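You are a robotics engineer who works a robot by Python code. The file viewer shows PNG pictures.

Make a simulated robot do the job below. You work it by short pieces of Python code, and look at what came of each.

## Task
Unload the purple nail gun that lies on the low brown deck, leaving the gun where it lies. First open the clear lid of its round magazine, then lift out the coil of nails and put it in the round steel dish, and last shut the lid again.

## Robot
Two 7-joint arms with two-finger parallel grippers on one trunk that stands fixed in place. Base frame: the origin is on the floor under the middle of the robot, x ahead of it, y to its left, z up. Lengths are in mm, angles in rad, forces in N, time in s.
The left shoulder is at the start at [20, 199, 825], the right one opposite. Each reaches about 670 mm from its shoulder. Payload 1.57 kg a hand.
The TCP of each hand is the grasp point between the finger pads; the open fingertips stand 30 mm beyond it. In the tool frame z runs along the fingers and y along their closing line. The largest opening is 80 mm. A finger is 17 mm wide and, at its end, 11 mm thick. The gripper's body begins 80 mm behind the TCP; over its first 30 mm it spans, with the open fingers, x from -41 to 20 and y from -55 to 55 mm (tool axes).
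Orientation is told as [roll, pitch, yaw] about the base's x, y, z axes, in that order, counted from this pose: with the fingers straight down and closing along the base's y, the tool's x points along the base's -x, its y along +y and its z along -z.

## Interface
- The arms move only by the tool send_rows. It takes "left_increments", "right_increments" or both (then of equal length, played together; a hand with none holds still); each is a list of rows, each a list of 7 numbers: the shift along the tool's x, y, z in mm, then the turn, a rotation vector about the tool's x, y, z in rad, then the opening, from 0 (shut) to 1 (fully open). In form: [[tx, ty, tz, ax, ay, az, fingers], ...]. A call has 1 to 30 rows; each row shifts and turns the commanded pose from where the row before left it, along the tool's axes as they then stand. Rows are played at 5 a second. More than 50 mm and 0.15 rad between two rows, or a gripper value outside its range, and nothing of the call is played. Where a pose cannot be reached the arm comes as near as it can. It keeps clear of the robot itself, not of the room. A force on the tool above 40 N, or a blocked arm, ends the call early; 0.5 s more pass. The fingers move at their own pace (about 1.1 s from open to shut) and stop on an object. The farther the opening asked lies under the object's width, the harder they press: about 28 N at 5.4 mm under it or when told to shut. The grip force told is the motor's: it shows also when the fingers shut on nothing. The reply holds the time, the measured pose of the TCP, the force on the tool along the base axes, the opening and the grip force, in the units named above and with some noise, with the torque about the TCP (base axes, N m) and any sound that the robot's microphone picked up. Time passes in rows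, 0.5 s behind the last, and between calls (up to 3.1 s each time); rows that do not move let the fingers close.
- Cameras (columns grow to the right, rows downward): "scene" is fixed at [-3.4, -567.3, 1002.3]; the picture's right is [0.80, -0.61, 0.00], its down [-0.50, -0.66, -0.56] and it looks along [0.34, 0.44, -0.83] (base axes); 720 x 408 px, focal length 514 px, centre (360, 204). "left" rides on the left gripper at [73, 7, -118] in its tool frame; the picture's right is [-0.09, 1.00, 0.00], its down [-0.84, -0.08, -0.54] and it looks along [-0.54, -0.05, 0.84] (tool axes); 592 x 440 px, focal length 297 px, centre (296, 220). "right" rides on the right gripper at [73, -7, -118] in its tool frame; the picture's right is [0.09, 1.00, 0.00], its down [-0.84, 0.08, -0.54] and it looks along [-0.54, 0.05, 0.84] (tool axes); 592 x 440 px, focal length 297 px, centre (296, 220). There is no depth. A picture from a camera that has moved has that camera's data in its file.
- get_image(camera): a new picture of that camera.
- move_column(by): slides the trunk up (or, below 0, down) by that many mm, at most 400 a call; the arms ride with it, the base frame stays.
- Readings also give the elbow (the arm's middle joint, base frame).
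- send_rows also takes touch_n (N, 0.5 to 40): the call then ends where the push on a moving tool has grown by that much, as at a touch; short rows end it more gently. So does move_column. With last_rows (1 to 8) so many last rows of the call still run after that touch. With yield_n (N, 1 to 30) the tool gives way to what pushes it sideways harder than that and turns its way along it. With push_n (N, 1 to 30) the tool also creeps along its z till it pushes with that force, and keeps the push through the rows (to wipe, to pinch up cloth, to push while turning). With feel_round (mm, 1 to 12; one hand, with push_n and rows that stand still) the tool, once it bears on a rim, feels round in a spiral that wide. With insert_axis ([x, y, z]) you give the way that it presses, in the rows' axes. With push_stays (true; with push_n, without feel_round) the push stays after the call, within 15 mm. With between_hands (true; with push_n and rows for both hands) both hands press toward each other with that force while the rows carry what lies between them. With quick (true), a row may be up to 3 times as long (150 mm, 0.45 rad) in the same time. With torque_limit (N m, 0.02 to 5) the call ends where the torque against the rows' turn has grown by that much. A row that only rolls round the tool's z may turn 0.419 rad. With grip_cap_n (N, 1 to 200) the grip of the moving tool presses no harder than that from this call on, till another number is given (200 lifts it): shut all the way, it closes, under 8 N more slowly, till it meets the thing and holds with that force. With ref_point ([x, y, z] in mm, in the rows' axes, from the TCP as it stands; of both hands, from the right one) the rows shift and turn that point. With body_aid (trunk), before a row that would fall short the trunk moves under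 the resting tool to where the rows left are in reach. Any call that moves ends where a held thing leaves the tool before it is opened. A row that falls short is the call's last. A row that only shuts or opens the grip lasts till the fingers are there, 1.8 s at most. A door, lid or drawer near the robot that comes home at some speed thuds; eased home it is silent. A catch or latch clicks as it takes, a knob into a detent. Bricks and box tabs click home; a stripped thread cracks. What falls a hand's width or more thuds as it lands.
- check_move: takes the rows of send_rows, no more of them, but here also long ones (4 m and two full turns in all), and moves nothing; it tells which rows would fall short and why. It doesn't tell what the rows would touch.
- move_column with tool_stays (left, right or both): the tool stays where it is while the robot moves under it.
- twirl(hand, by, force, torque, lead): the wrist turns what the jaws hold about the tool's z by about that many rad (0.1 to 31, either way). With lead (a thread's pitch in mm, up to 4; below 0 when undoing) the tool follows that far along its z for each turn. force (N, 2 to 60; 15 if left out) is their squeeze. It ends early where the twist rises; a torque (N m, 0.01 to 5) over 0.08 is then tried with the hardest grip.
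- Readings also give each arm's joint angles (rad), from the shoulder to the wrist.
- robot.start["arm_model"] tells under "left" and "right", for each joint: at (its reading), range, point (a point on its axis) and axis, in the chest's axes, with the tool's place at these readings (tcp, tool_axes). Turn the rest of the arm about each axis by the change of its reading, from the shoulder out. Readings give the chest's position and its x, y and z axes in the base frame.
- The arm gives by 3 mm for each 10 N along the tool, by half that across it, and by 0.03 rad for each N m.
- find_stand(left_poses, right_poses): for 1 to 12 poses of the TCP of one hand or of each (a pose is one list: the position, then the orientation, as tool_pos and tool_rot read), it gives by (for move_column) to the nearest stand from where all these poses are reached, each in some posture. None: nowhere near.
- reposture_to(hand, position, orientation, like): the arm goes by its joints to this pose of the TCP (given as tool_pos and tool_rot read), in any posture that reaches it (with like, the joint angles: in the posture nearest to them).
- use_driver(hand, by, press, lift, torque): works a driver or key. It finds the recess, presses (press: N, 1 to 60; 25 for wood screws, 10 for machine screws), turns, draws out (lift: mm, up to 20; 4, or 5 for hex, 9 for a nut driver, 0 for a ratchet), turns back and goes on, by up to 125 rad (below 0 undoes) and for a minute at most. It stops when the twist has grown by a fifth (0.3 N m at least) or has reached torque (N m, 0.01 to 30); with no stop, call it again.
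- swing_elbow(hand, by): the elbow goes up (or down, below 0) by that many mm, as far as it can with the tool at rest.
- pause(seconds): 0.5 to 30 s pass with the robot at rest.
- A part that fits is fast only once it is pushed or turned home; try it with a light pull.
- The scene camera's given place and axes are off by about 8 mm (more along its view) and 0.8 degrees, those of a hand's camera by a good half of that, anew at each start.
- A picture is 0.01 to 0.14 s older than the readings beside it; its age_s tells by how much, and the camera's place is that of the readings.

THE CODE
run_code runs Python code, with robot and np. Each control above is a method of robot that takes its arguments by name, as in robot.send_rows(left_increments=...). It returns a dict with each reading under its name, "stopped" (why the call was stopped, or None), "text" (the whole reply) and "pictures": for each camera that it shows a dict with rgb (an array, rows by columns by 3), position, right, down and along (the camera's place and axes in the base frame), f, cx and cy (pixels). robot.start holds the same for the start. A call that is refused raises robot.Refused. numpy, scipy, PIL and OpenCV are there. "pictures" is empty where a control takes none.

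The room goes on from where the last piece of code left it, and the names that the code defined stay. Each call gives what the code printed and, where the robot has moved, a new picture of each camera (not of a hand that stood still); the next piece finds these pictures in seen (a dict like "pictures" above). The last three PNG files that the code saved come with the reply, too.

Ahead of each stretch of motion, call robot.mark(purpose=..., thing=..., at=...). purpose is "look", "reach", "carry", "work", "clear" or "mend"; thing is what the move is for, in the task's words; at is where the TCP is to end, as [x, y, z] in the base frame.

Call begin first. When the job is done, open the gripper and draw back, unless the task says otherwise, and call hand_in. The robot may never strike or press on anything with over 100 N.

Request:
begin()

```text
The code runs in /workdir/runs/start0.
time_s: 0.0
left_tool_pos: [240.4, -26.7, 540.4]
left_tool_rot: [-0.001, 0.001, -0.001]
left_contact_force: [-0.1, -0.2, 0.8]
left_ft_torque: [-0.02, -0.01, 0.01]
left_opening: 80.2
left_grip_force: 0.2
left_joint angles: [0.838, 0.016, -1.189, 1.822, 0.874, -2.011, 1.496]
left_elbow: [206.6, 178.3, 672.1]
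right_tool_pos: [203.5, -284.6, 474.6]
right_tool_rot: [0.001, 0.001, 0.002]
right_contact_force: [0.3, 0.3, -0.1]
right_ft_torque: [0.05, -0.01, -0.01]
right_opening: 79.9
right_grip_force: 0.1
right_joint angles: [-0.243, 1.056, -0.182, 2.257, 0.908, -1.574, 0.667]
right_elbow: [16.8, -401.6, 700.2]
trunk travel left (down, up): [-200.0, 1040.0]
chest position: [0.7, -0.0, 824.4]
chest axes: [[1.0, 0.0, 0.0], [0.0, 1.0, 0.0], [0.0, 0.0, 1.0]]
at 0 s; pictures: scene, right, left
```

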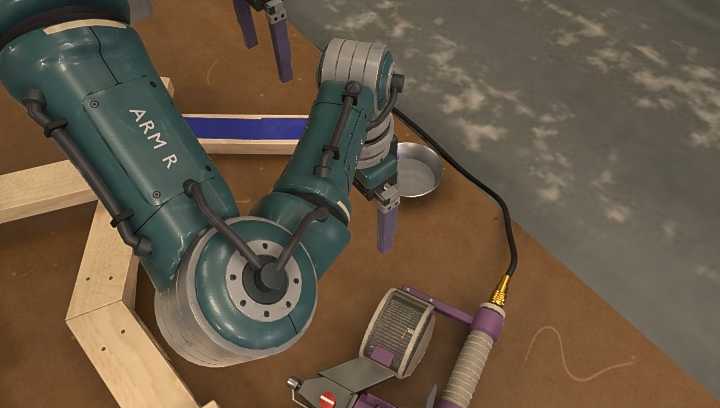

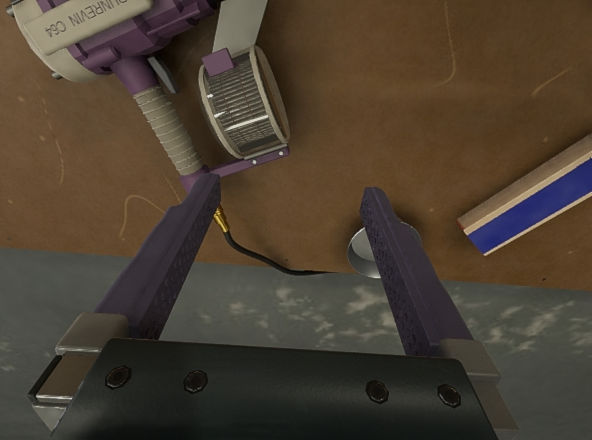

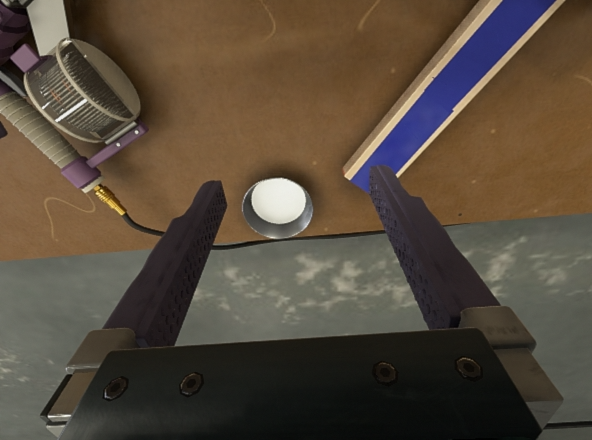

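```python
from PIL import Image
import numpy as np, json
P=robot.start['pictures']
for k,v in P.items():
    print(k,{a:(np.round(b,3).tolist() if a!='rgb' else b.shape) for a,b in v.items()})
print({k:v for k,v in robot.start.items() if k not in('pictures','text')})
def crop(p,box,s,name):
    im=Image.fromarray(np.asarray(p['rgb']).astype(np.uint8)).crop(box)
    im=im.resize((int(im.width*s),int(im.height*s)),Image.BICUBIC); im.save(name)
crop(P['scene'],(270,250,530,408),5,'a.png')
crop(P['right'],(130,0,330,200),5,'b.png')
crop(P['left'],(0,0,200,200),5,'c.png')
```

```text
scene {'position': [-3.4, -567.3, 1002.3], 'right': [0.795, -0.606, 0.0], 'down': [-0.503, -0.66, -0.559], 'along': [0.339, 0.444, -0.829], 'f': 513.9, 'cx': 360.0, 'cy': 204.0, 'age_s': 0.091, 'rgb': (408, 720, 3)}
right {'position': [129.3, -291.4, 591.7], 'right': [-0.094, 0.996, -0.002], 'down': [0.837, 0.08, 0.542], 'along': [0.539, 0.05, -0.841], 'f': 297.2, 'cx': 296.0, 'cy': 220.0, 'age_s': 0.035, 'rgb': (440, 592, 3)}
left {'position': [166.2, -19.3, 657.7], 'right': [0.094, 0.996, 0.0], 'down': [0.837, -0.079, 0.542], 'along': [0.539, -0.05, -0.841], 'f': 297.2, 'cx': 296.0, 'cy': 220.0, 'age_s': 0.042, 'rgb': (440, 592, 3)}
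{'stopped': None, 'time_s': 0.0, 'left_tool_pos': [240.4, -26.7, 540.4], 'left_tool_rot': [-0.001, 0.001, -0.001], 'left_contact_force': [-0.1, -0.2, 0.8], 'left_ft_torque': [-0.02, -0.01, 0.01], 'left_opening': 80.2, 'left_grip_force': 0.2, 'left_joint angles': [0.838, 0.016, -1.189, 1.822, 0.874, -2.011, 1.496], 'left_elbow': [206.6, 178.3, 672.1], 'right_tool_pos': [203.5, -284.6, 474.6], 'right_tool_rot': [0.001, 0.001, 0.002], 'right_contact_force': [0.3, 0.3, -0.1], 'right_ft_torque': [0.05, -0.01, -0.01], 'right_opening': 79.9, 'right_grip_force': 0.1, 'right_joint angles': [-0.243, 1.056, -0.182, 2.257, 0.908, -1.574, 0.667], 'right_elbow': [16.8, -401.6, 700.2], 'trunk travel left (down, up)': [-200.0, 1040.0], 'chest position': [0.7, -0.0, 824.4], 'chest axes': [[1.0, 0.0, 0.0], [0.0, 1.0, 0.0], [0.0, 0.0, 1.0]], 'arm_model': {'left': {'at': [0.83846, 0.01553, -1.18892, 1.82212, 0.87389, -2.0101, 1.49645], 'range': [[-1.15192, 2.96706], [-0.40143, 2.56563], [-2.56563, 2.56563], [0.03491, 2.51327], [-2.86234, 2.86234], [-2.00713, 2.00713], [-3.00197, 3.00197]], 'point': [[20.0, 137.8, 0.0], [20.0, 198.9, 0.0], [73.4, 200.1, -48.0], [204.7, 178.3, -152.9], [229.9, 108.9, -138.1], [240.0, -26.6, -74.2], [240.0, -26.6, -129.2]], 'axis': [[0.0, -1.0, 0.0], [0.6687, 0.0, 0.7436], [-0.7435, -0.0155, 0.6686], [-0.6162, -0.3727, -0.6939], [-0.0669, 0.9026, -0.4253], [-0.9973, -0.0738, 0.0002], [0.0002, 0.0001, 1.0]], 'slides': [False, False, False, False, False, False, False], 'tcp': [239.9, -26.6, -284.2], 'tool_axes': [[-1.0, 0.0004, 0.0002], [0.0004, 1.0, -0.0001], [-0.0002, -0.0001, -1.0]]}, 'right': {'at': [-0.2426, 1.0561, -0.18099, 2.25689, 0.9067, -1.57341, 0.66706], 'range': [[-1.15192, 2.96706], [-0.40143, 2.56563], [-2.56563, 2.56563], [0.03491, 2.51327], [-2.86234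, 2.86234], [-2.00713, 2.00713], [-3.00197, 3.00197]], 'point': [[20.0, -137.8, 0.0], [20.0, -198.9, 0.0], [11.5, -261.4, -34.3], [15.7, -404.8, -124.5], [84.0, -377.2, -140.5], [201.8, -284.1, -140.2], [201.8, -284.2, -195.2]], 'axis': [[0.0, -1.0, 0.0], [-0.9707, 0.0, 0.2403], [-0.1183, -0.8705, -0.4778], [0.3805, -0.4842, 0.7879], [0.7846, 0.62, 0.0021], [0.62, -0.7846, 0.0006], [-0.0001, -0.0009, -1.0]], 'slides': [False, False, False, False, False, False, False], 'tcp': [201.8, -284.3, -350.1], 'tool_axes': [[-1.0, -0.0016, 0.0001], [-0.0016, 1.0, -0.0009], [-0.0001, -0.0009, -1.0]]}}}
at 0 s; pictures: a.png, b.png, c.png
```

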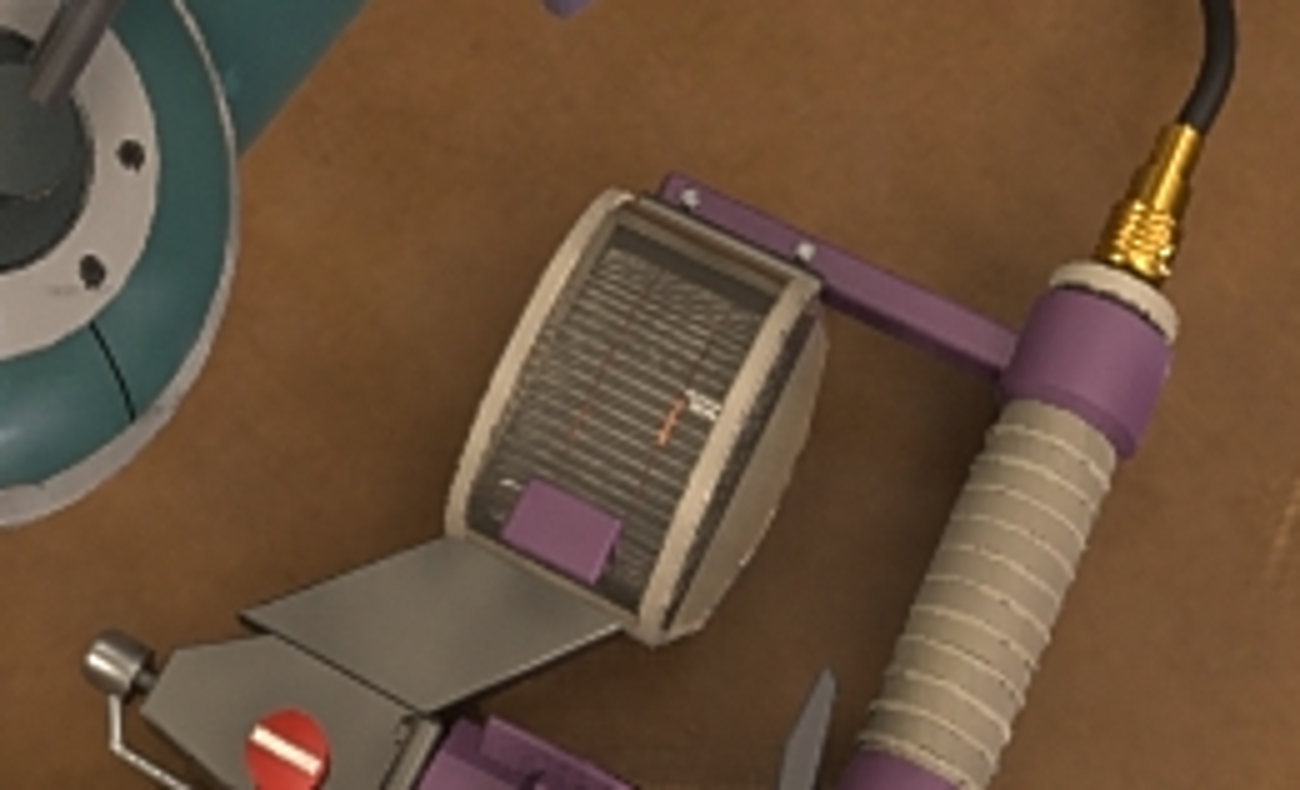

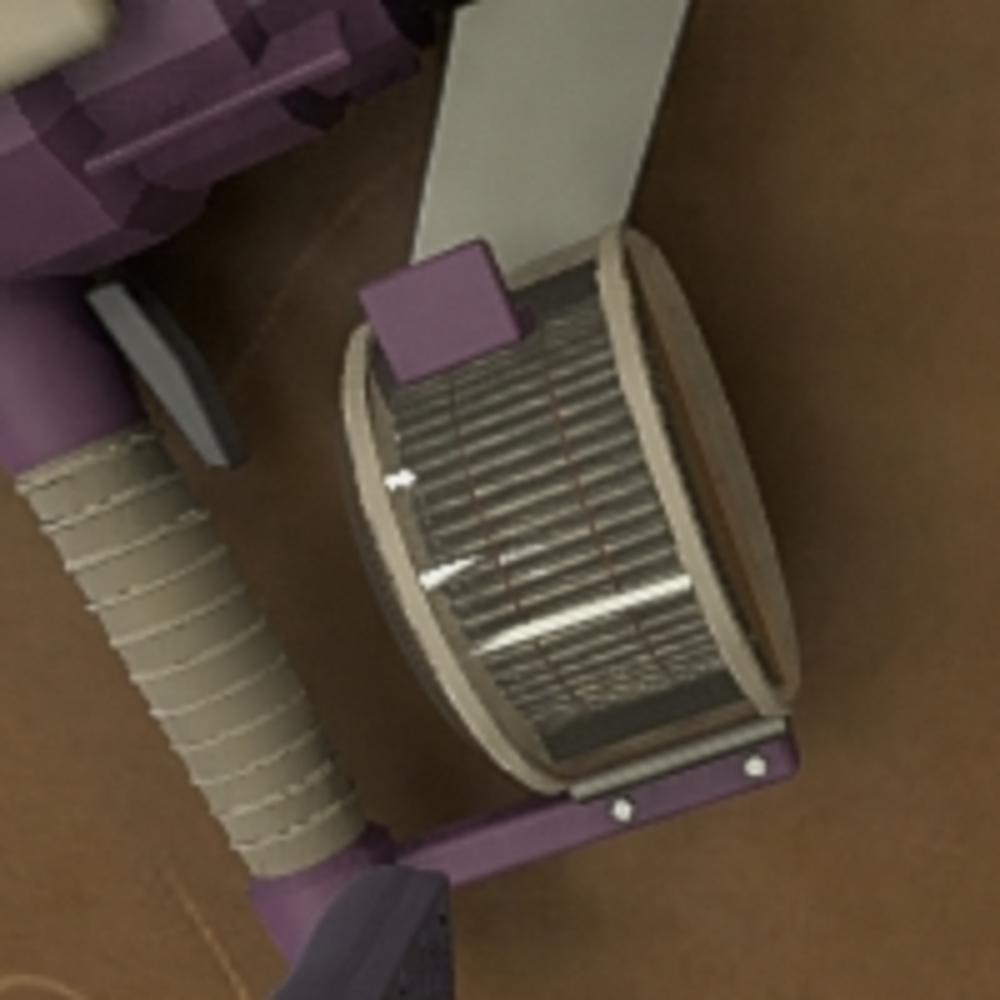

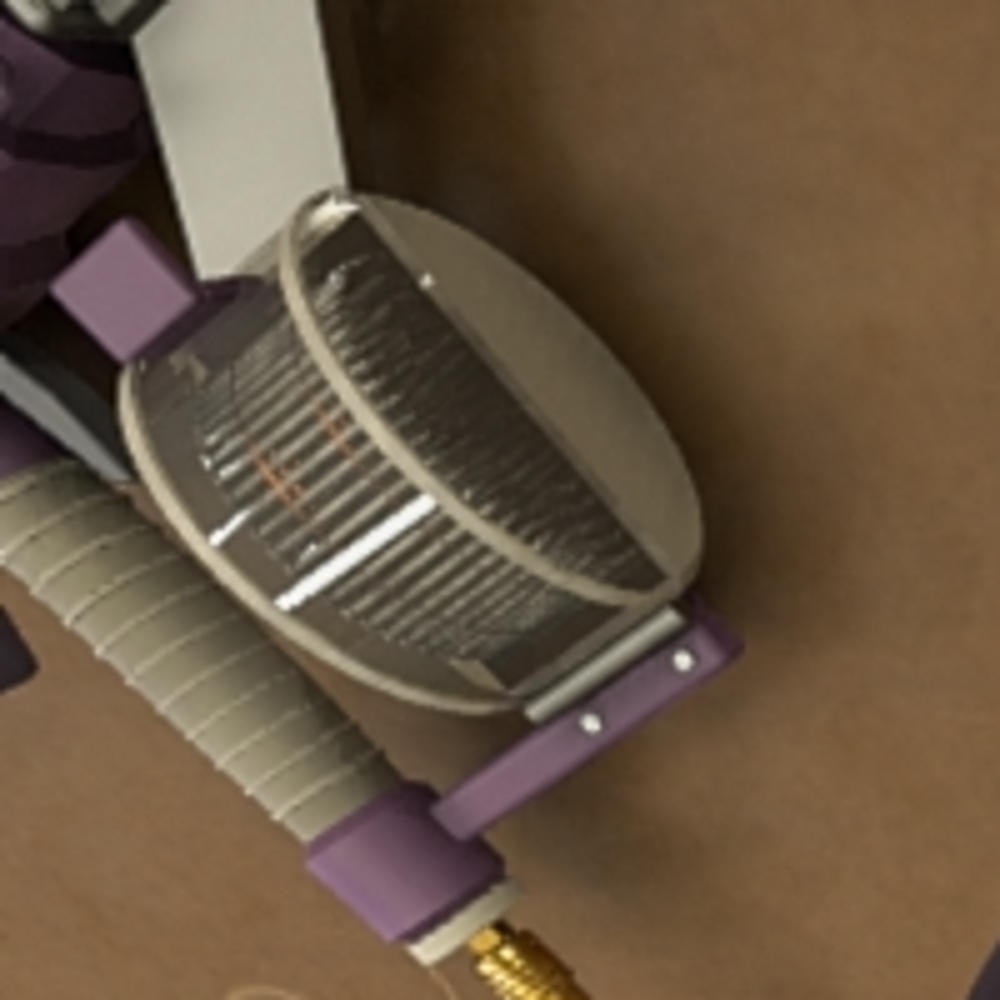

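```python
def ray(p,u,v):
    d=np.array(p['along'])+np.array(p['right'])*(u-p['cx'])/p['f']+np.array(p['down'])*(v-p['cy'])/p['f']
    return np.array(p['position'],float),d/np.linalg.norm(d)
def tri(obs):
    A=np.zeros((3,3));b=np.zeros(3);R=[]
    for p,u,v in obs:
        o,d=ray(p,u,v);M=np.eye(3)-np.outer(d,d);A+=M;b+=M@o;R.append((o,M))
    x=np.linalg.solve(A,b)
    return x,[round(float(np.linalg.norm(M@(x-o))),1) for o,M in R]
def proj(p,X):
    d=np.array(X,float)-np.array(p['position']);z=d@np.array(p['along'])
    return np.array([p['cx']+p['f']*(d@np.array(p['right']))/z,p['cy']+p['f']*(d@np.array(p['down']))/z]).T
def onz(p,u,v,z):
    o,d=ray(p,u,v);return o+d*(z-o[2])/d[2]
S=lambda u,v:(P['scene'],270+u/5,250+v/5)
Rr=lambda u,v:(P['right'],130+u/5,v/5)
L=lambda u,v:(P['left'],u/5,v/5)
pts={'screw1':[S(690,198),Rr(756,766),L(683,660)],'screw2':[S(805,250),Rr(623,809),L(591,722)],
't_near_h':[S(595,585),Rr(362,292),L(52,290)],'t_near_y':[S(503,537),Rr(482,240),L(128,218)],
't_far_y':[S(535,480),Rr(522,335),L(197,296)],'t_far_h':[S(622,520),Rr(402,383),L(123,362)],
'hinge_y':[S(640,197),Rr(785,722),L(678,612)],'hinge_h':[S(815,280),Rr(572,795),L(528,716)],
'front_y':[S(455,535),Rr(615,232),L(335,192)],
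}
for k,o in pts.items():
    x,r=tri(o);x2,r2=tri(o[1:]);print(k,x.round(1),r,x2.round(1),r2)
crop(P['scene'],(370,120,470,220),8,'a.png')
crop(P['right'],(330,200,430,300),8,'b.png')
crop(P['left'],(230,160,330,260),8,'c.png')
```

```text
screw1 [ 295.4 -305.3  145.6] [7.9, 5.8, 5.8] [ 287.6 -299.   159.6] [1.5, 1.5]
screw2 [ 314.1 -346.1  145.2] [8.4, 5.5, 6.4] [ 305.3 -338.7  159.4] [1.4, 1.4]
t_near_h [ 168.9 -403.2  202.3] [7.3, 6.2, 5.8] [ 165.1 -391.8  219.3] [1.6, 1.6]
t_near_y [ 155.4 -374.3  202.1] [7.3, 5.3, 6.0] [ 152.2 -365.8  215.6] [2.3, 2.3]
t_far_y [ 174.3 -366.   202.3] [7.6, 5.7, 5.9] [ 170.3 -357.2  216.7] [2.0, 2.0]
t_far_h [ 187.3 -393.6  204.4] [7.4, 5.3, 5.7] [ 182.9 -384.4  218.1] [1.6, 1.6]
hinge_y [ 278.1 -296.8  153.6] [8.2, 5.2, 6.0] [ 271.1 -291.3  165.6] [1.6, 1.6]
hinge_h [ 306.3 -359.9  156.1] [7.2, 4.7, 5.6] [ 298.7 -353.   168.6] [1.3, 1.3]
front_y [ 153.5 -351.1  150.3] [7.9, 5.9, 6.5] [ 150.3 -342.7  166. ] [2.7, 2.7]
at 0 s; pictures: a.png, b.png, c.png
```

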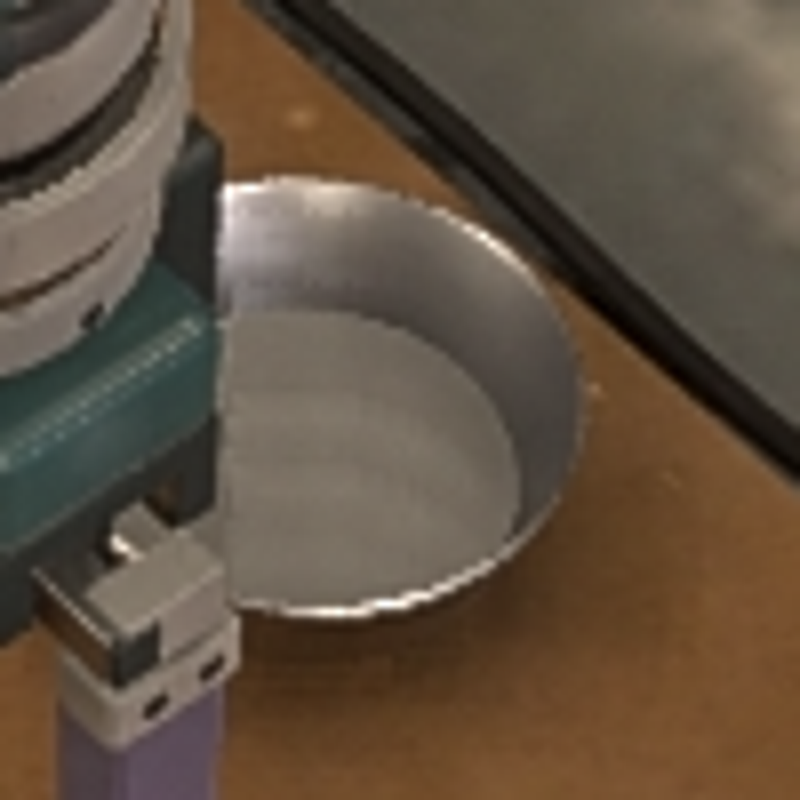

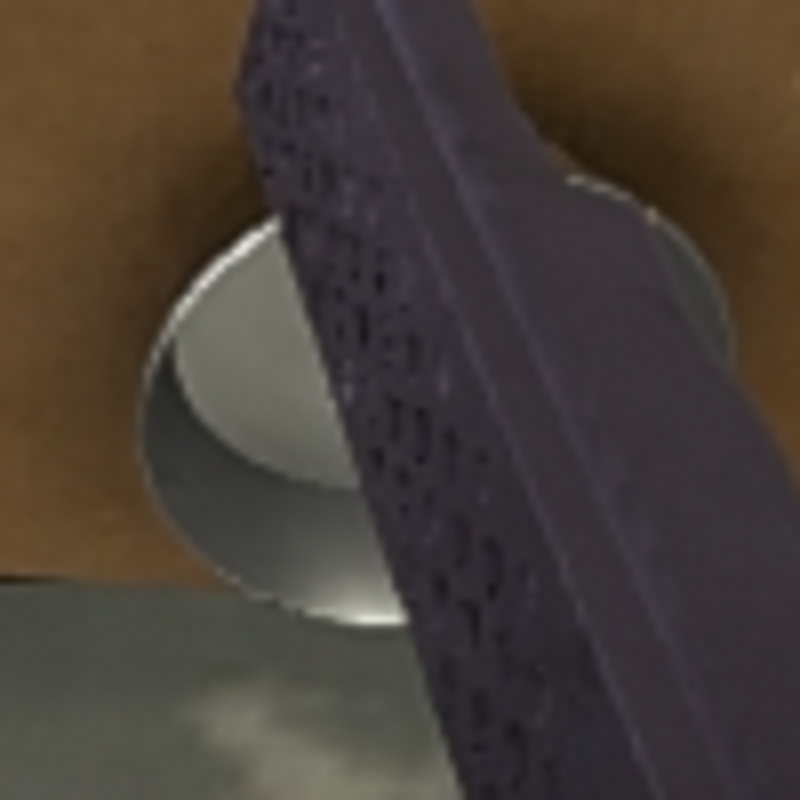

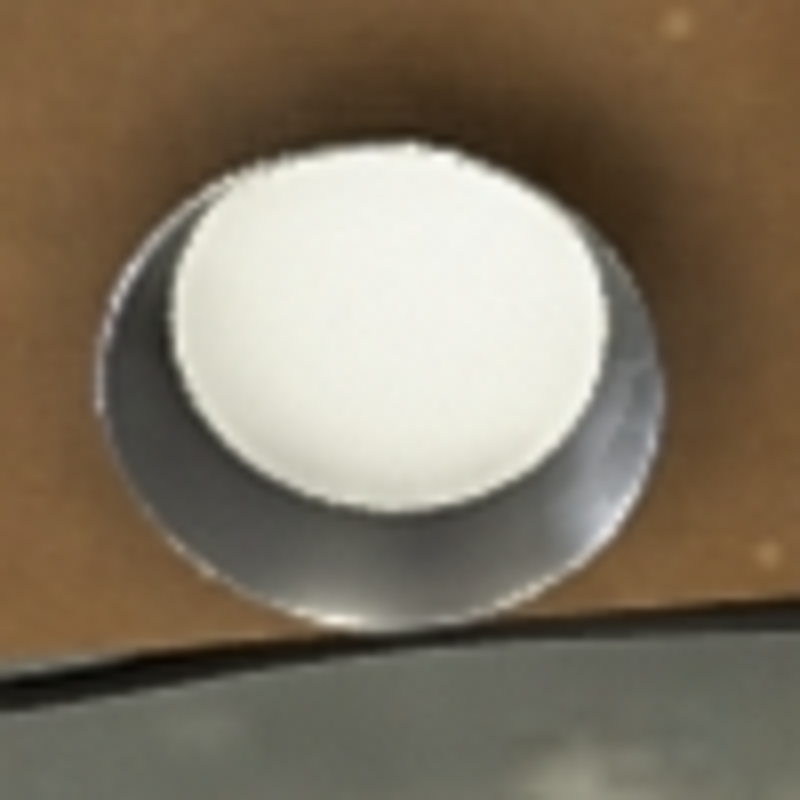

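```python
def avg(cam,n=6):
    ps=[robot.get_image(camera=cam)['pictures'][cam] for i in range(n)]
    p=dict(ps[0]);p['rgb']=np.mean([np.asarray(q['rgb'],float) for q in ps],0)
    for k in('position','right','down','along'):p[k]=np.mean([q[k] for q in ps],0)
    return p
P0={c:avg(c) for c in('scene','left','right')}
def crop(p,box,s,name,g=1.0):
    a=255*(np.clip(np.asarray(p['rgb'],float),0,255)/255)**g
    im=Image.fromarray(a.astype(np.uint8)).crop(box)
    im=im.resize((int(im.width*s),int(im.height*s)),Image.LANCZOS); im.save(name);return im
crop(P0['scene'],(350,325,430,395),12,'a.png',.7)
crop(P0['right'],(190,30,270,100),12,'b.png',.7)
crop(P0['left'],(0,25,80,95),12,'c.png',.7)
for c in P0: print(c,[np.round(P0[c][k],4) for k in('position','right','down','along')])
```

```text
scene [array([  -3.4, -567.3, 1002.3]), array([ 0.7953, -0.6062,  0.    ]), array([-0.5028, -0.6596, -0.5586]), array([ 0.3386,  0.4443, -0.8294])]
left [array([166.2, -19.3, 657.7]), array([9.350e-02, 9.956e-01, 3.000e-04]), array([ 0.837 , -0.0788,  0.5415]), array([ 0.5392, -0.0504, -0.8407])]
right [array([ 129.3, -291.4,  591.7]), array([-0.0943,  0.9955, -0.0015]), array([0.8367, 0.08  , 0.5418]), array([ 0.5394,  0.0499, -0.8406])]
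at 0 s; pictures: a.png, b.png, c.png
```

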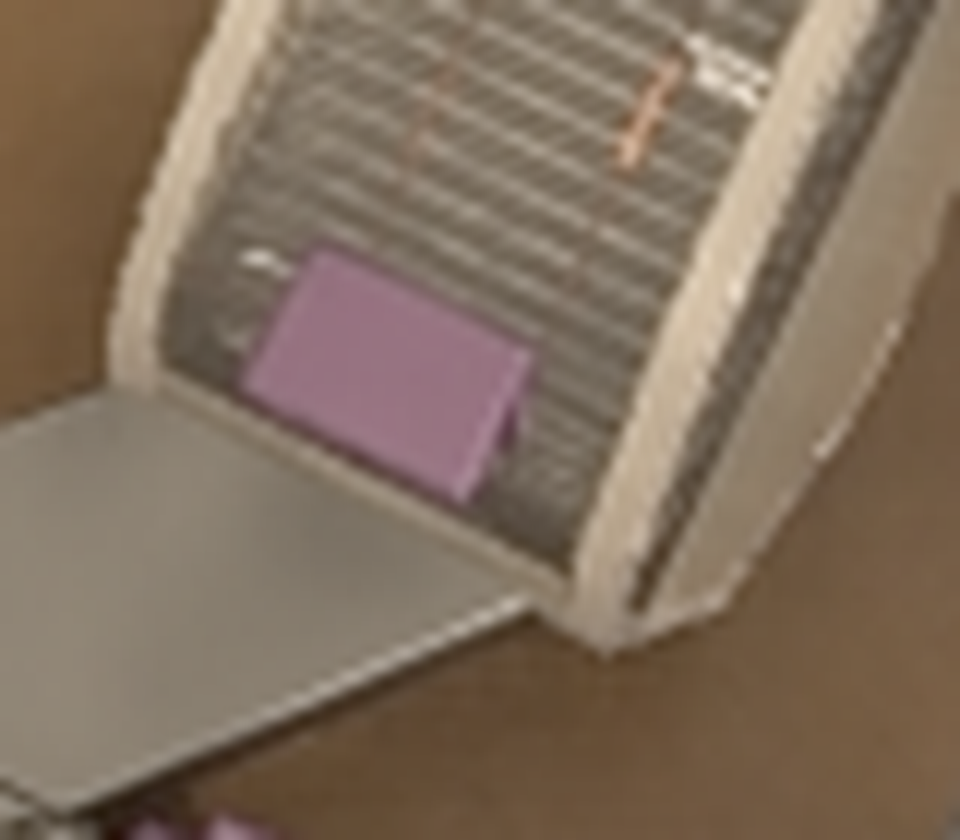

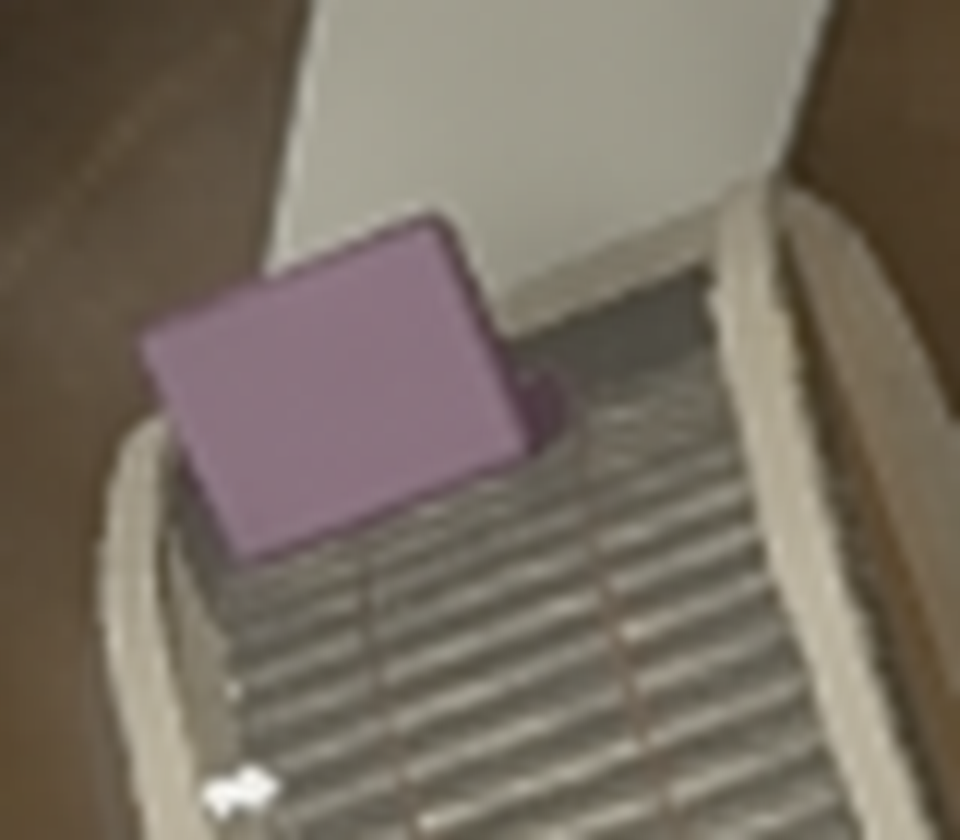

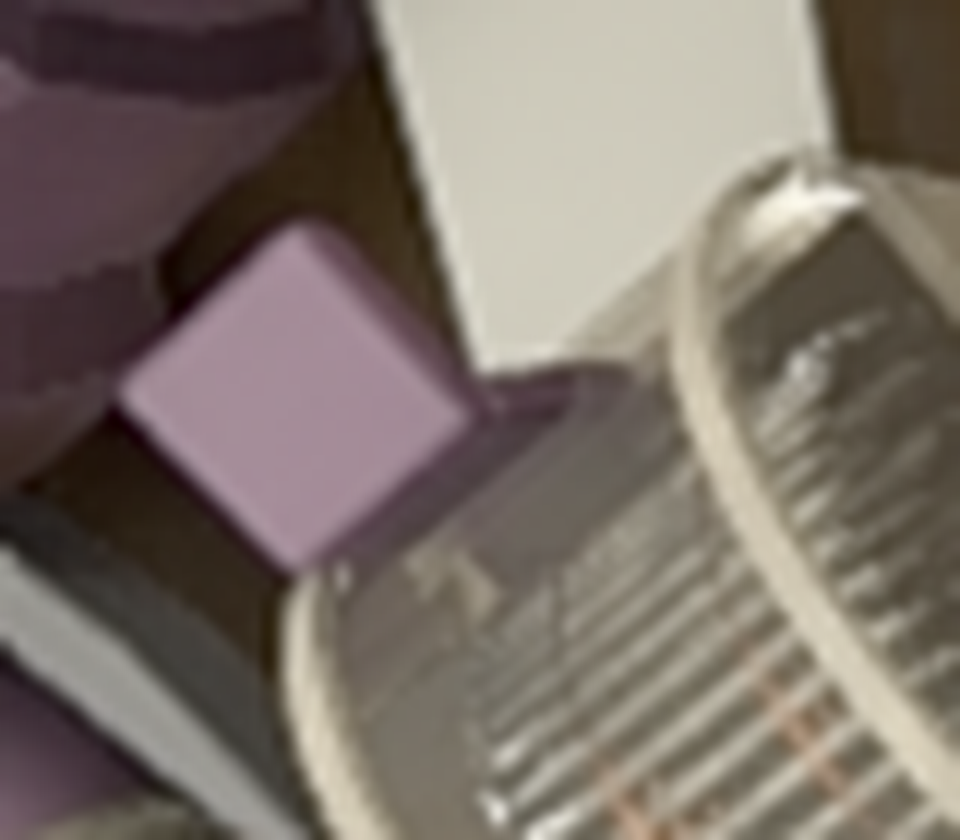

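```python
crop(P0['scene'],(0,0,720,408),2.5,'a.png',.8)
crop(P0['right'],(0,0,592,300),3,'b.png',.7)
crop(P0['left'],(0,0,592,300),3,'c.png',.7)
```

```text
at 0 s; pictures: a.png, b.png, c.png
```

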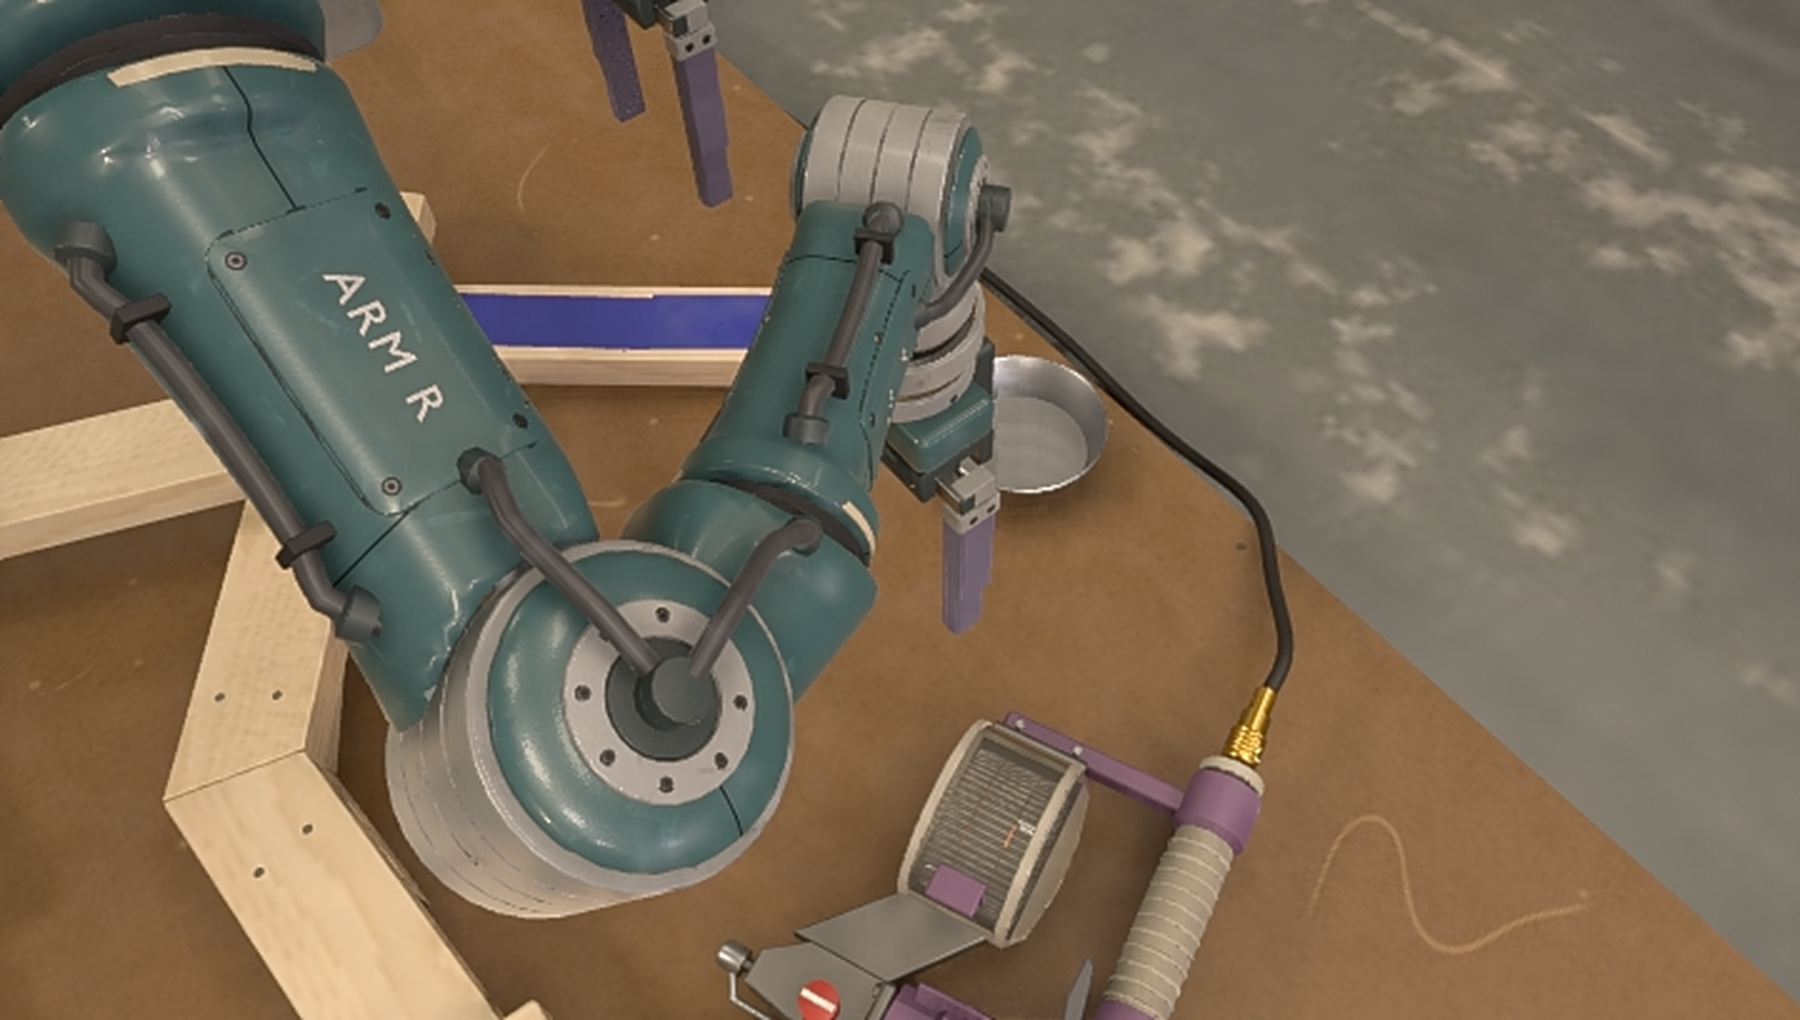

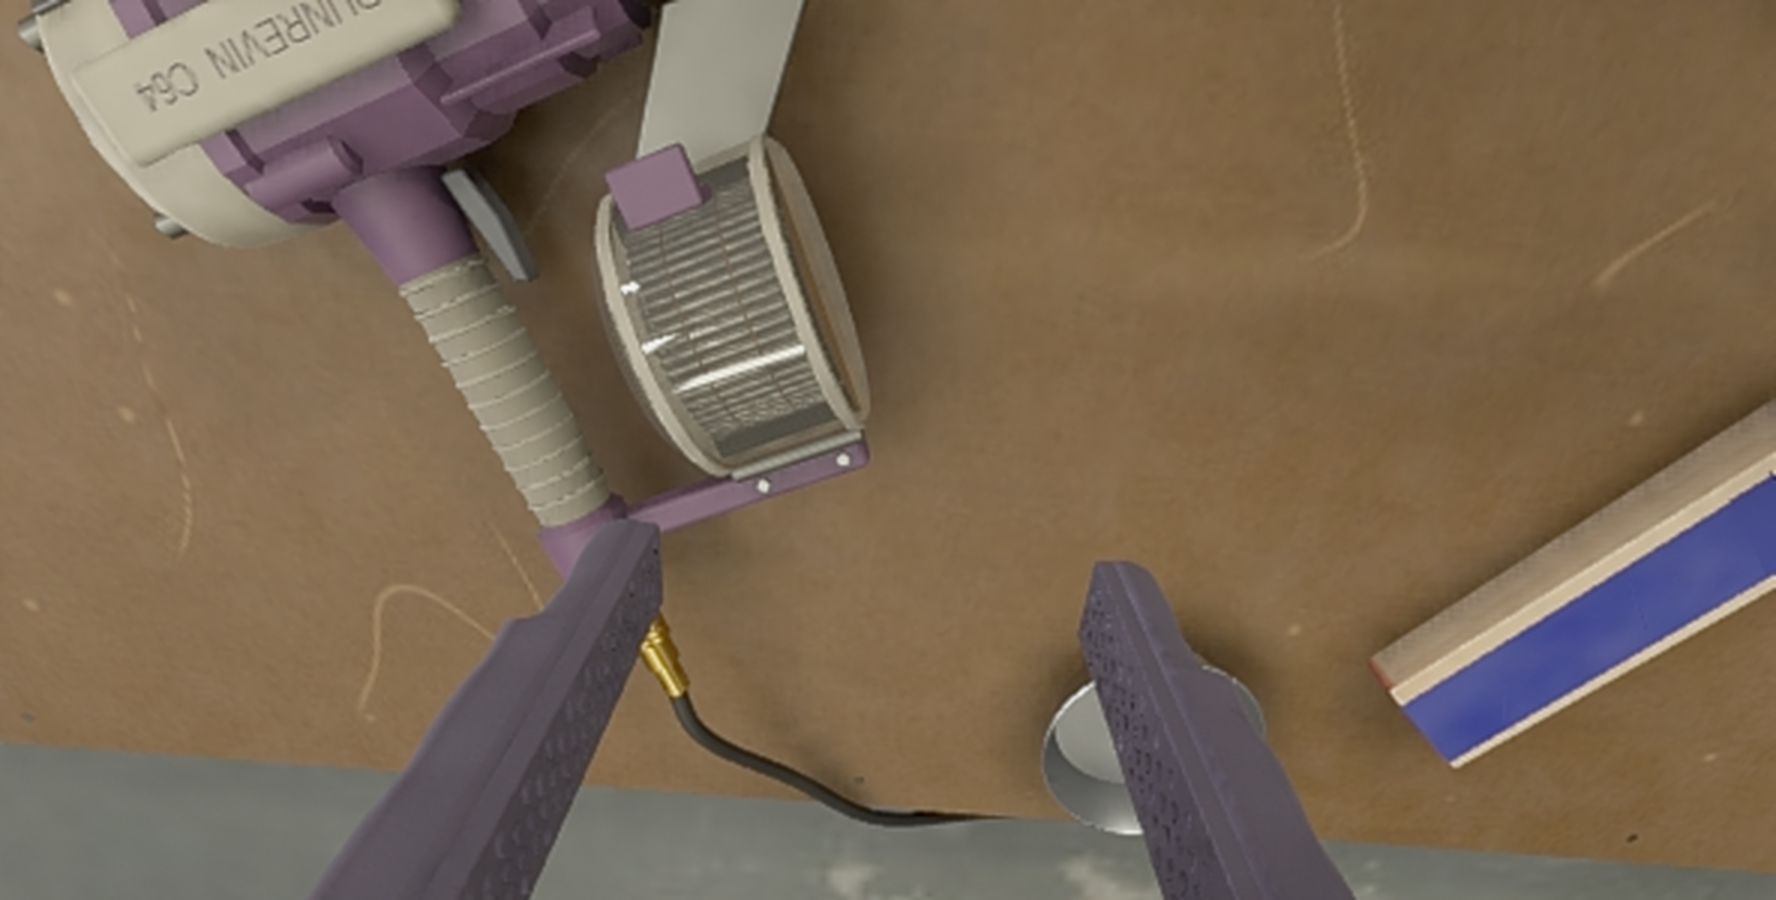

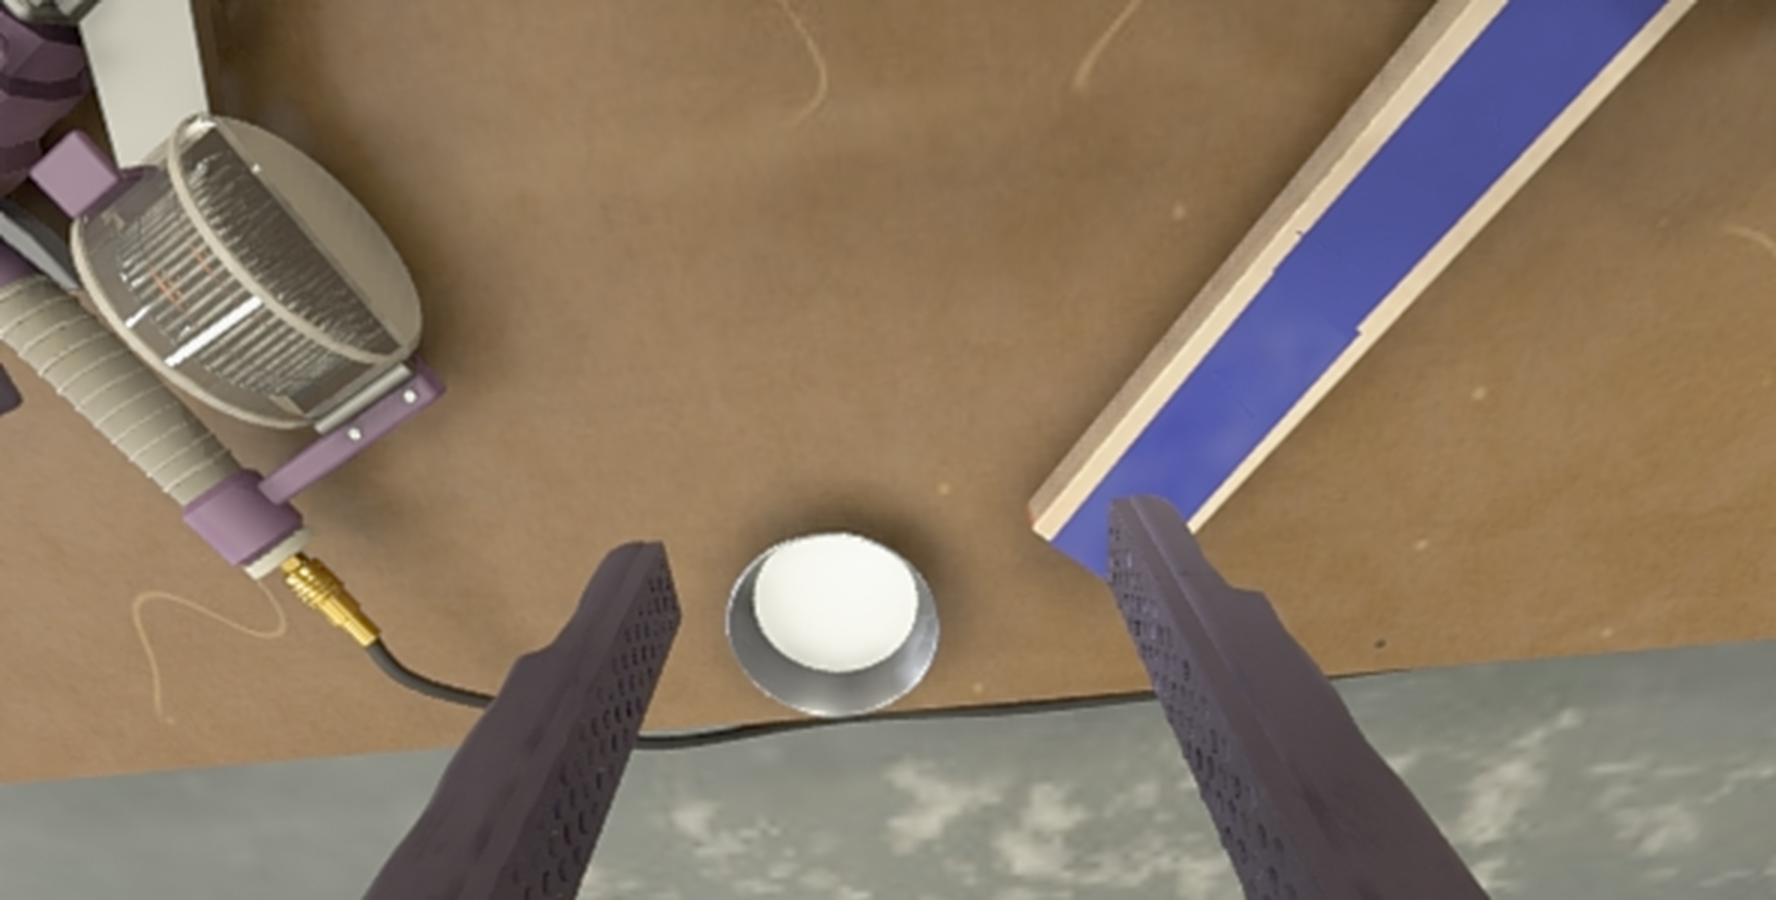

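```python
from scipy.spatial.transform import Rotation as Ro
from scipy.optimize import least_squares
R0=np.diag([-1.,1,-1])
def Rtool(rot): return Ro.from_euler('xyz',rot).as_matrix()@R0
def rot_of(R): return Ro.from_matrix(R@R0).as_euler('xyz')
def corr(p,c):
    M=np.array([p['right'],p['down'],p['along']],float).T
    U,_,Vt=np.linalg.svd(M);M=U@Vt
    q=dict(p);q['position']=np.array(p['position'])+M@c[:3]
    M2=M@Ro.from_rotvec(c[3:6]).as_matrix()
    q['right'],q['down'],q['along']=M2.T
    return q
views={'s0':('scene',P0['scene']),'r0':('right',P0['right']),'l0':('left',P0['left'])}
s=lambda u,v:('s0',u/2.5,v/2.5); r=lambda u,v:('r0',u/3,v/3); l=lambda u,v:('l0',u/3,v/3)
s5=lambda u,v:('s0',270+u/5,250+v/5); r5=lambda u,v:('r0',130+u/5,v/5); l5=lambda u,v:('l0',u/5,v/5)
s12=lambda u,v:('s0',350+u/12,325+v/12); r12=lambda u,v:('r0',190+u/12,30+v/12); l12=lambda u,v:('l0',u/12,25+v/12)
OBS={'d1':[s(1583,894),r(371,717),l(169,720)],'d2':[s(1241,547),r(858,780)],'d3':[r(1294,631),l(944,489)],'d4':[r(1637,419),l(1179,211)],
'd5':[r(1633,838),l(1380,644)],'d6':[r(1710,758),l(1421,545),s(747,258)],'d7':[l(1479,393),s(655,238)],'d8':[r(1452,799),l(978,688),s(1019,337)],
'screw1':[s5(690,198),r5(756,766),l5(683,660)],'screw2':[s5(805,250),r5(623,809),l5(591,722)],
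't_near_h':[s12(466,502),r12(138,342),l12(118,392)],'t_near_y':[s12(243,385),r12(428,214),l12(298,220)],
't_far_y':[s12(320,245),r12(530,448),l12(472,415)],'t_far_h':[s12(536,355),r12(242,562),l12(292,575)],
'tape':[s(653,297),l(1357,330)],'brass':[s(1269,689),r(679,694),l(371,641)]}
# fixed points: (view,u,v,xyz)
def tp(st,h,v): return np.array(st[h+'_tool_pos'])+Rtool(st[h+'_tool_rot'])@np.array(v,float)
st0=robot.start
FING=[(r(657,527),'right',1,-40),(r(662,600),'right',-1,-40),(r(1096,562),'right',1,40),(r(1078,633),'right',-1,40),
(l(662,542),'left',1,-40),(l(681,612),'left',-1,-40),(l(1112,499),'left',1,40),(l(1106,575),'left',-1,40),
(s(622,123),'left',1,40),(s(710,208),'left',1,-50),(s(957,634),'right',1,-50)]
cams=['scene','right','left']
def BA(verbose=True):
    names=list(OBS)
    X0=[tri([(views[v][1],u,w) for v,u,w in OBS[n]])[0] for n in names]
    def res(x,show=False):
        C={c:x[6*i:6*i+6] for i,c in enumerate(cams)};zd,fw,fz=x[18:21];X=x[21:].reshape(-1,3)
        V={k:corr(p,C[c]) for k,(c,p) in views.items()}
        out=[C['scene'][:3]/np.array([5,5,9]),C['scene'][3:]/.009]
        for c in cams[1:]: out+=[C[c][:3]/np.array([3,3,5]),C[c][3:]/.005]
        out.append([(fw-7.5)/1.5,(fz-30)/1])
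        for n,xx in zip(names,X):
            e=[(proj(V[v],xx)-[u,w]) for v,u,w in OBS[n]]
            out+=[k/.4 for k in e]
            if n[0]=='d' and n[1].isdigit(): out.append([(xx[2]-zd)/.3])
            if show: print(n,xx.round(1),np.round(e,1).tolist())
        for (v,u,w),h,sx,y in FING:
            e=proj(V[v],tp(st0,h,[sx*fw,y,fz]))-[u,w];out.append(e/1.2)
            if show: print('f',v,e.round(1))
        return np.concatenate(out)
    x0=np.concatenate([np.zeros(18),[80,7.5,30],np.ravel(X0)])
    sol=least_squares(res,x0,x_scale='jac',loss='soft_l1',f_scale=2)
    if verbose: res(sol.x,True);print(sol.x[:21].round(4),sol.cost)
    return {c:sol.x[6*i:6*i+6] for i,c in enumerate(cams)},dict(zip(names,sol.x[21:].reshape(-1,3))),sol.x[18]
CC,XX,zdeck=BA()
```

```text
d1 [ 528.2 -616.7   98.5] [[-0.1, -0.1], [-0.2, 0.1], [0.0, -0.1]]
d2 [ 550.8 -274.3   98.5] [[0.1, 0.3], [0.3, 0.2]]
d3 [396.3  -4.3  98.5] [[0.2, -0.1], [-0.2, 0.2]]
d4 [243.2 138.1  98.5] [[0.1, -0.2], [-0.0, 0.2]]
d5 [547.7 309.   98.5] [[-0.1, -0.0], [0.1, 0.0]]
d6 [467.5 320.2  98.5] [[0.2, -0.6], [-0.2, -0.3], [0.8, -22.9]]
d7 [364.9 333.6  98.5] [[0.2, 0.2], [-0.0, 0.4]]
d8 [557.3  13.1  98.5] [[-69.5, 6.1], [0.5, -0.5], [-0.9, 0.2]]
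screw1 [ 287.7 -299.7  158. ] [[0.1, -0.0], [0.0, 0.0], [-0.0, -0.1]]
screw2 [ 305.5 -339.4  158.3] [[-0.0, 0.2], [0.3, 0.1], [-0.1, 0.1]]
t_near_h [ 164.2 -394.8  215.6] [[0.2, -0.3], [-0.2, -0.2], [0.1, -0.1]]
t_near_y [ 151.1 -366.7  215.3] [[0.2, 0.2], [0.5, -0.2], [-0.2, 0.3]]
t_far_y [ 169.9 -358.3  215.1] [[0.0, 0.0], [0.0, 0.1], [-0.0, -0.1]]
t_far_h [ 182.6 -386.2  215.7] [[0.1, -0.1], [-0.1, 0.2], [0.1, -0.5]]
tape [307.7 230.5 139.1] [[-0.1, 0.1], [-0.0, 0.1]]
brass [ 443.2 -388.3  157.1] [[-0.2, 0.2], [0.0, -0.2], [0.0, 0.7]]
f r0 [ 0.6 -0.4]
f r0 [ 0.2 -0.6]
f r0 [-0.8  0.7]
f r0 [-0.4  0.1]
f l0 [ 0.3 -0.7]
f l0 [0.1 0. ]
f l0 [-0.8  0.4]
f l0 [0.1 0.4]
f s0 [-0.2 -0.7]
f s0 [-1.2 -0.7]
f s0 [-0.8 -0.3]
[ 1.64920e+00 -3.12400e-01  1.61917e+01  2.60000e-03 -1.52000e-02
  1.91000e-02  3.78300e+00 -2.81090e+00 -3.67330e+00 -3.30000e-03
 -7.60000e-03 -3.70000e-03 -3.11600e-01  1.50620e+00  1.10410e+00
 -3.00000e-04 -8.00000e-04  2.00000e-03  9.84923e+01  7.51900e+00
  2.98969e+01] 505.30567600417777
at 0 s; pictures: none, as the robot has not moved
```

```python
OBS['d6']=OBS['d6'][:2];OBS['d8']=OBS['d8'][1:]
OBS['hinge_y']=[r5(785,722),l5(678,612)];OBS['hinge_h']=[r5(572,795),l5(528,716)]
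CC,XX,zdeck=BA()
V={k:corr(p,CC[c]) for k,(c,p) in views.items()}
ax=(XX['screw1']-XX['screw2'])+(XX['hinge_y']-XX['hinge_h'])+(XX['t_near_y']-XX['t_near_h'])+(XX['t_far_y']-XX['t_far_h']);ax[2]=0;ax/=np.linalg.norm(ax)
ez=np.array([0,0,1.]);eu=np.cross(ax,ez);yaw=np.arctan2(eu[1],eu[0]);print('yaw',yaw,np.degrees(yaw))
H=(XX['hinge_y']+XX['hinge_h'])/2
G=np.array([eu,ax,ez]).T
for k in XX:
    if k[0]!='d':print(k,(G.T@(XX[k]-H)).round(1))
print(H)
# dish
rim=[('s0',370+u/8,120+v/8) for u,v in[(300,177),(450,215),(545,290),(585,410),(540,535),(430,598),(320,614),(245,608)]]+[('r0',330+u/8,200+v/8) for u,v in [(270,220),(185,310),(140,430),(180,540),(260,600),(370,624),(590,178),(690,255),(733,345)]]+[('l0',230+u/8,160+v/8) for u,v in[(400,141),(240,175),(130,275),(98,390),(150,520),(260,603),(400,630),(550,582),(640,490),(665,390),(630,275),(540,185)]]
bot=[('s0',370+u/8,120+v/8) for u,v in[(280,311),(400,328),(490,395),(521,490)]]+[('r0',330+u/8,200+v/8) for u,v in [(175,365),(230,450),(340,488)]]+[('l0',230+u/8,160+v/8) for u,v in[(170,320),(225,445),(390,512),(550,448),(608,320)]]
def fitc(pp,x0):
    f=lambda x:[np.linalg.norm(onz(V[k],u,v,x[2])[:2]-x[:2])-x[3] for k,u,v in pp]
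    so=least_squares(f,x0);return so.x,np.round(so.fun,1)
print(fitc(rim,[450,-80,140,70]));print(fitc(bot,[450,-80,100,60]))
```

```text
d1 [ 529.6 -618.    96.3] [[-0.2, -0.0], [-0.3, 0.2], [0.1, -0.0]]
d2 [ 552.3 -274.4   96.4] [[0.1, 0.3], [0.2, 0.1]]
d3 [397.6  -3.4  96.3] [[0.1, -0.1], [-0.1, 0.1]]
d4 [244.  139.7  96.4] [[-0.1, -0.1], [0.1, 0.1]]
d5 [550.2 311.4  96.4] [[-0.1, 0.1], [0.1, -0.1]]
d6 [470.7 323.3  96.3] [[0.0, -0.1], [-0.0, 0.1]]
d7 [366.2 335.7  96.3] [[-0.0, 0.0], [-0.1, -0.0]]
d8 [560.7  12.7  96.4] [[0.0, -0.1], [0.1, -0.1]]
screw1 [ 288.3 -299.8  156.5] [[0.1, -0.1], [-0.0, 0.0], [0.0, -0.1]]
screw2 [ 306.1 -339.6  156.8] [[-0.0, 0.2], [0.2, 0.1], [-0.1, 0.1]]
t_near_h [ 164.3 -395.1  214.2] [[0.2, -0.3], [-0.2, -0.2], [0.1, -0.1]]
t_near_y [ 151.2 -366.9  213.9] [[0.2, 0.2], [0.5, -0.2], [-0.2, 0.3]]
t_far_y [ 170.1 -358.4  213.7] [[0.0, 0.0], [0.0, 0.1], [-0.0, -0.1]]
t_far_h [ 182.8 -386.5  214.4] [[0.1, -0.1], [-0.1, 0.2], [0.1, -0.5]]
tape [309.5 233.7 134.3] [[0.0, -0.0], [0.0, -0.0]]
brass [ 444.1 -388.7  155.6] [[-0.3, 0.2], [-0.0, -0.2], [0.1, 0.7]]
hinge_y [ 271.6 -291.9  162.9] [[-0.0, 0.1], [0.0, -0.1]]
hinge_h [ 299.7 -354.5  164.9] [[-0.0, 0.0], [0.0, -0.0]]
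f r0 [ 0.5 -0.4]
f r0 [ 0.1 -0.6]
f r0 [-0.6  0.7]
f r0 [-0.2  0.1]
f l0 [ 0.4 -0.6]
f l0 [0.1 0.1]
f l0 [-0.9  0.4]
f l0 [0.  0.3]
f s0 [-0.2 -0.7]
f s0 [-1.1 -0.6]
f s0 [-0.8 -0.2]
[ 1.04970e+00 -1.57420e+00  1.54276e+01  8.00000e-04 -1.42000e-02
  1.87000e-02  3.74020e+00 -2.80480e+00 -3.34280e+00 -3.10000e-03
 -7.50000e-03 -3.20000e-03 -5.45500e-01  1.31120e+00  9.21800e-01
 -1.50000e-03  5.00000e-04  3.30000e-03  9.63511e+01  7.51700e+00
  2.99140e+01] 15.908999348941041
yaw 0.424342038601765 24.313007881858596
screw1 [12.1 20.3 -7.3]
screw2 [ 11.9 -23.4  -7.1]
t_near_h [-140.1  -15.6   50.3]
t_near_y [-140.4   15.5   50.1]
t_far_y [-119.7   15.4   49.9]
t_far_h [-119.8  -15.3   50.5]
tape [251.  497.7 -29.5]
brass [ 117.5 -124.9   -8.3]
hinge_y [ 0.1 34.3 -1. ]
hinge_h [ -0.1 -34.3   1. ]
[ 285.61914218 -323.2034906   163.86867265]
(array([476.32232226, -85.84107367, 135.53331347,  72.09203065]), array([ 1.3, -0.4, -0.3, -0.7,  1.5, -0. , -0.6,  0.2,  1.1, -1.5, -0.5,
       -0.2,  0.3, -0.1,  0.5, -1.8, -0.6,  0.9, -0.5, -0.7,  0.5,  0.3,
        0.5,  0.5, -0.9, -0.2,  0.2,  0.3,  1. ]))
(array([476.26736089, -86.295256  ,  97.74459038,  58.534595  ]), array([-0.7,  0.3,  0.3, -0.3, -0.6,  0.2, -0.2, -0.1,  0.6,  0.5, -0.6,
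        0.8]))
at 0 s; pictures: none, as the robot has not moved
```

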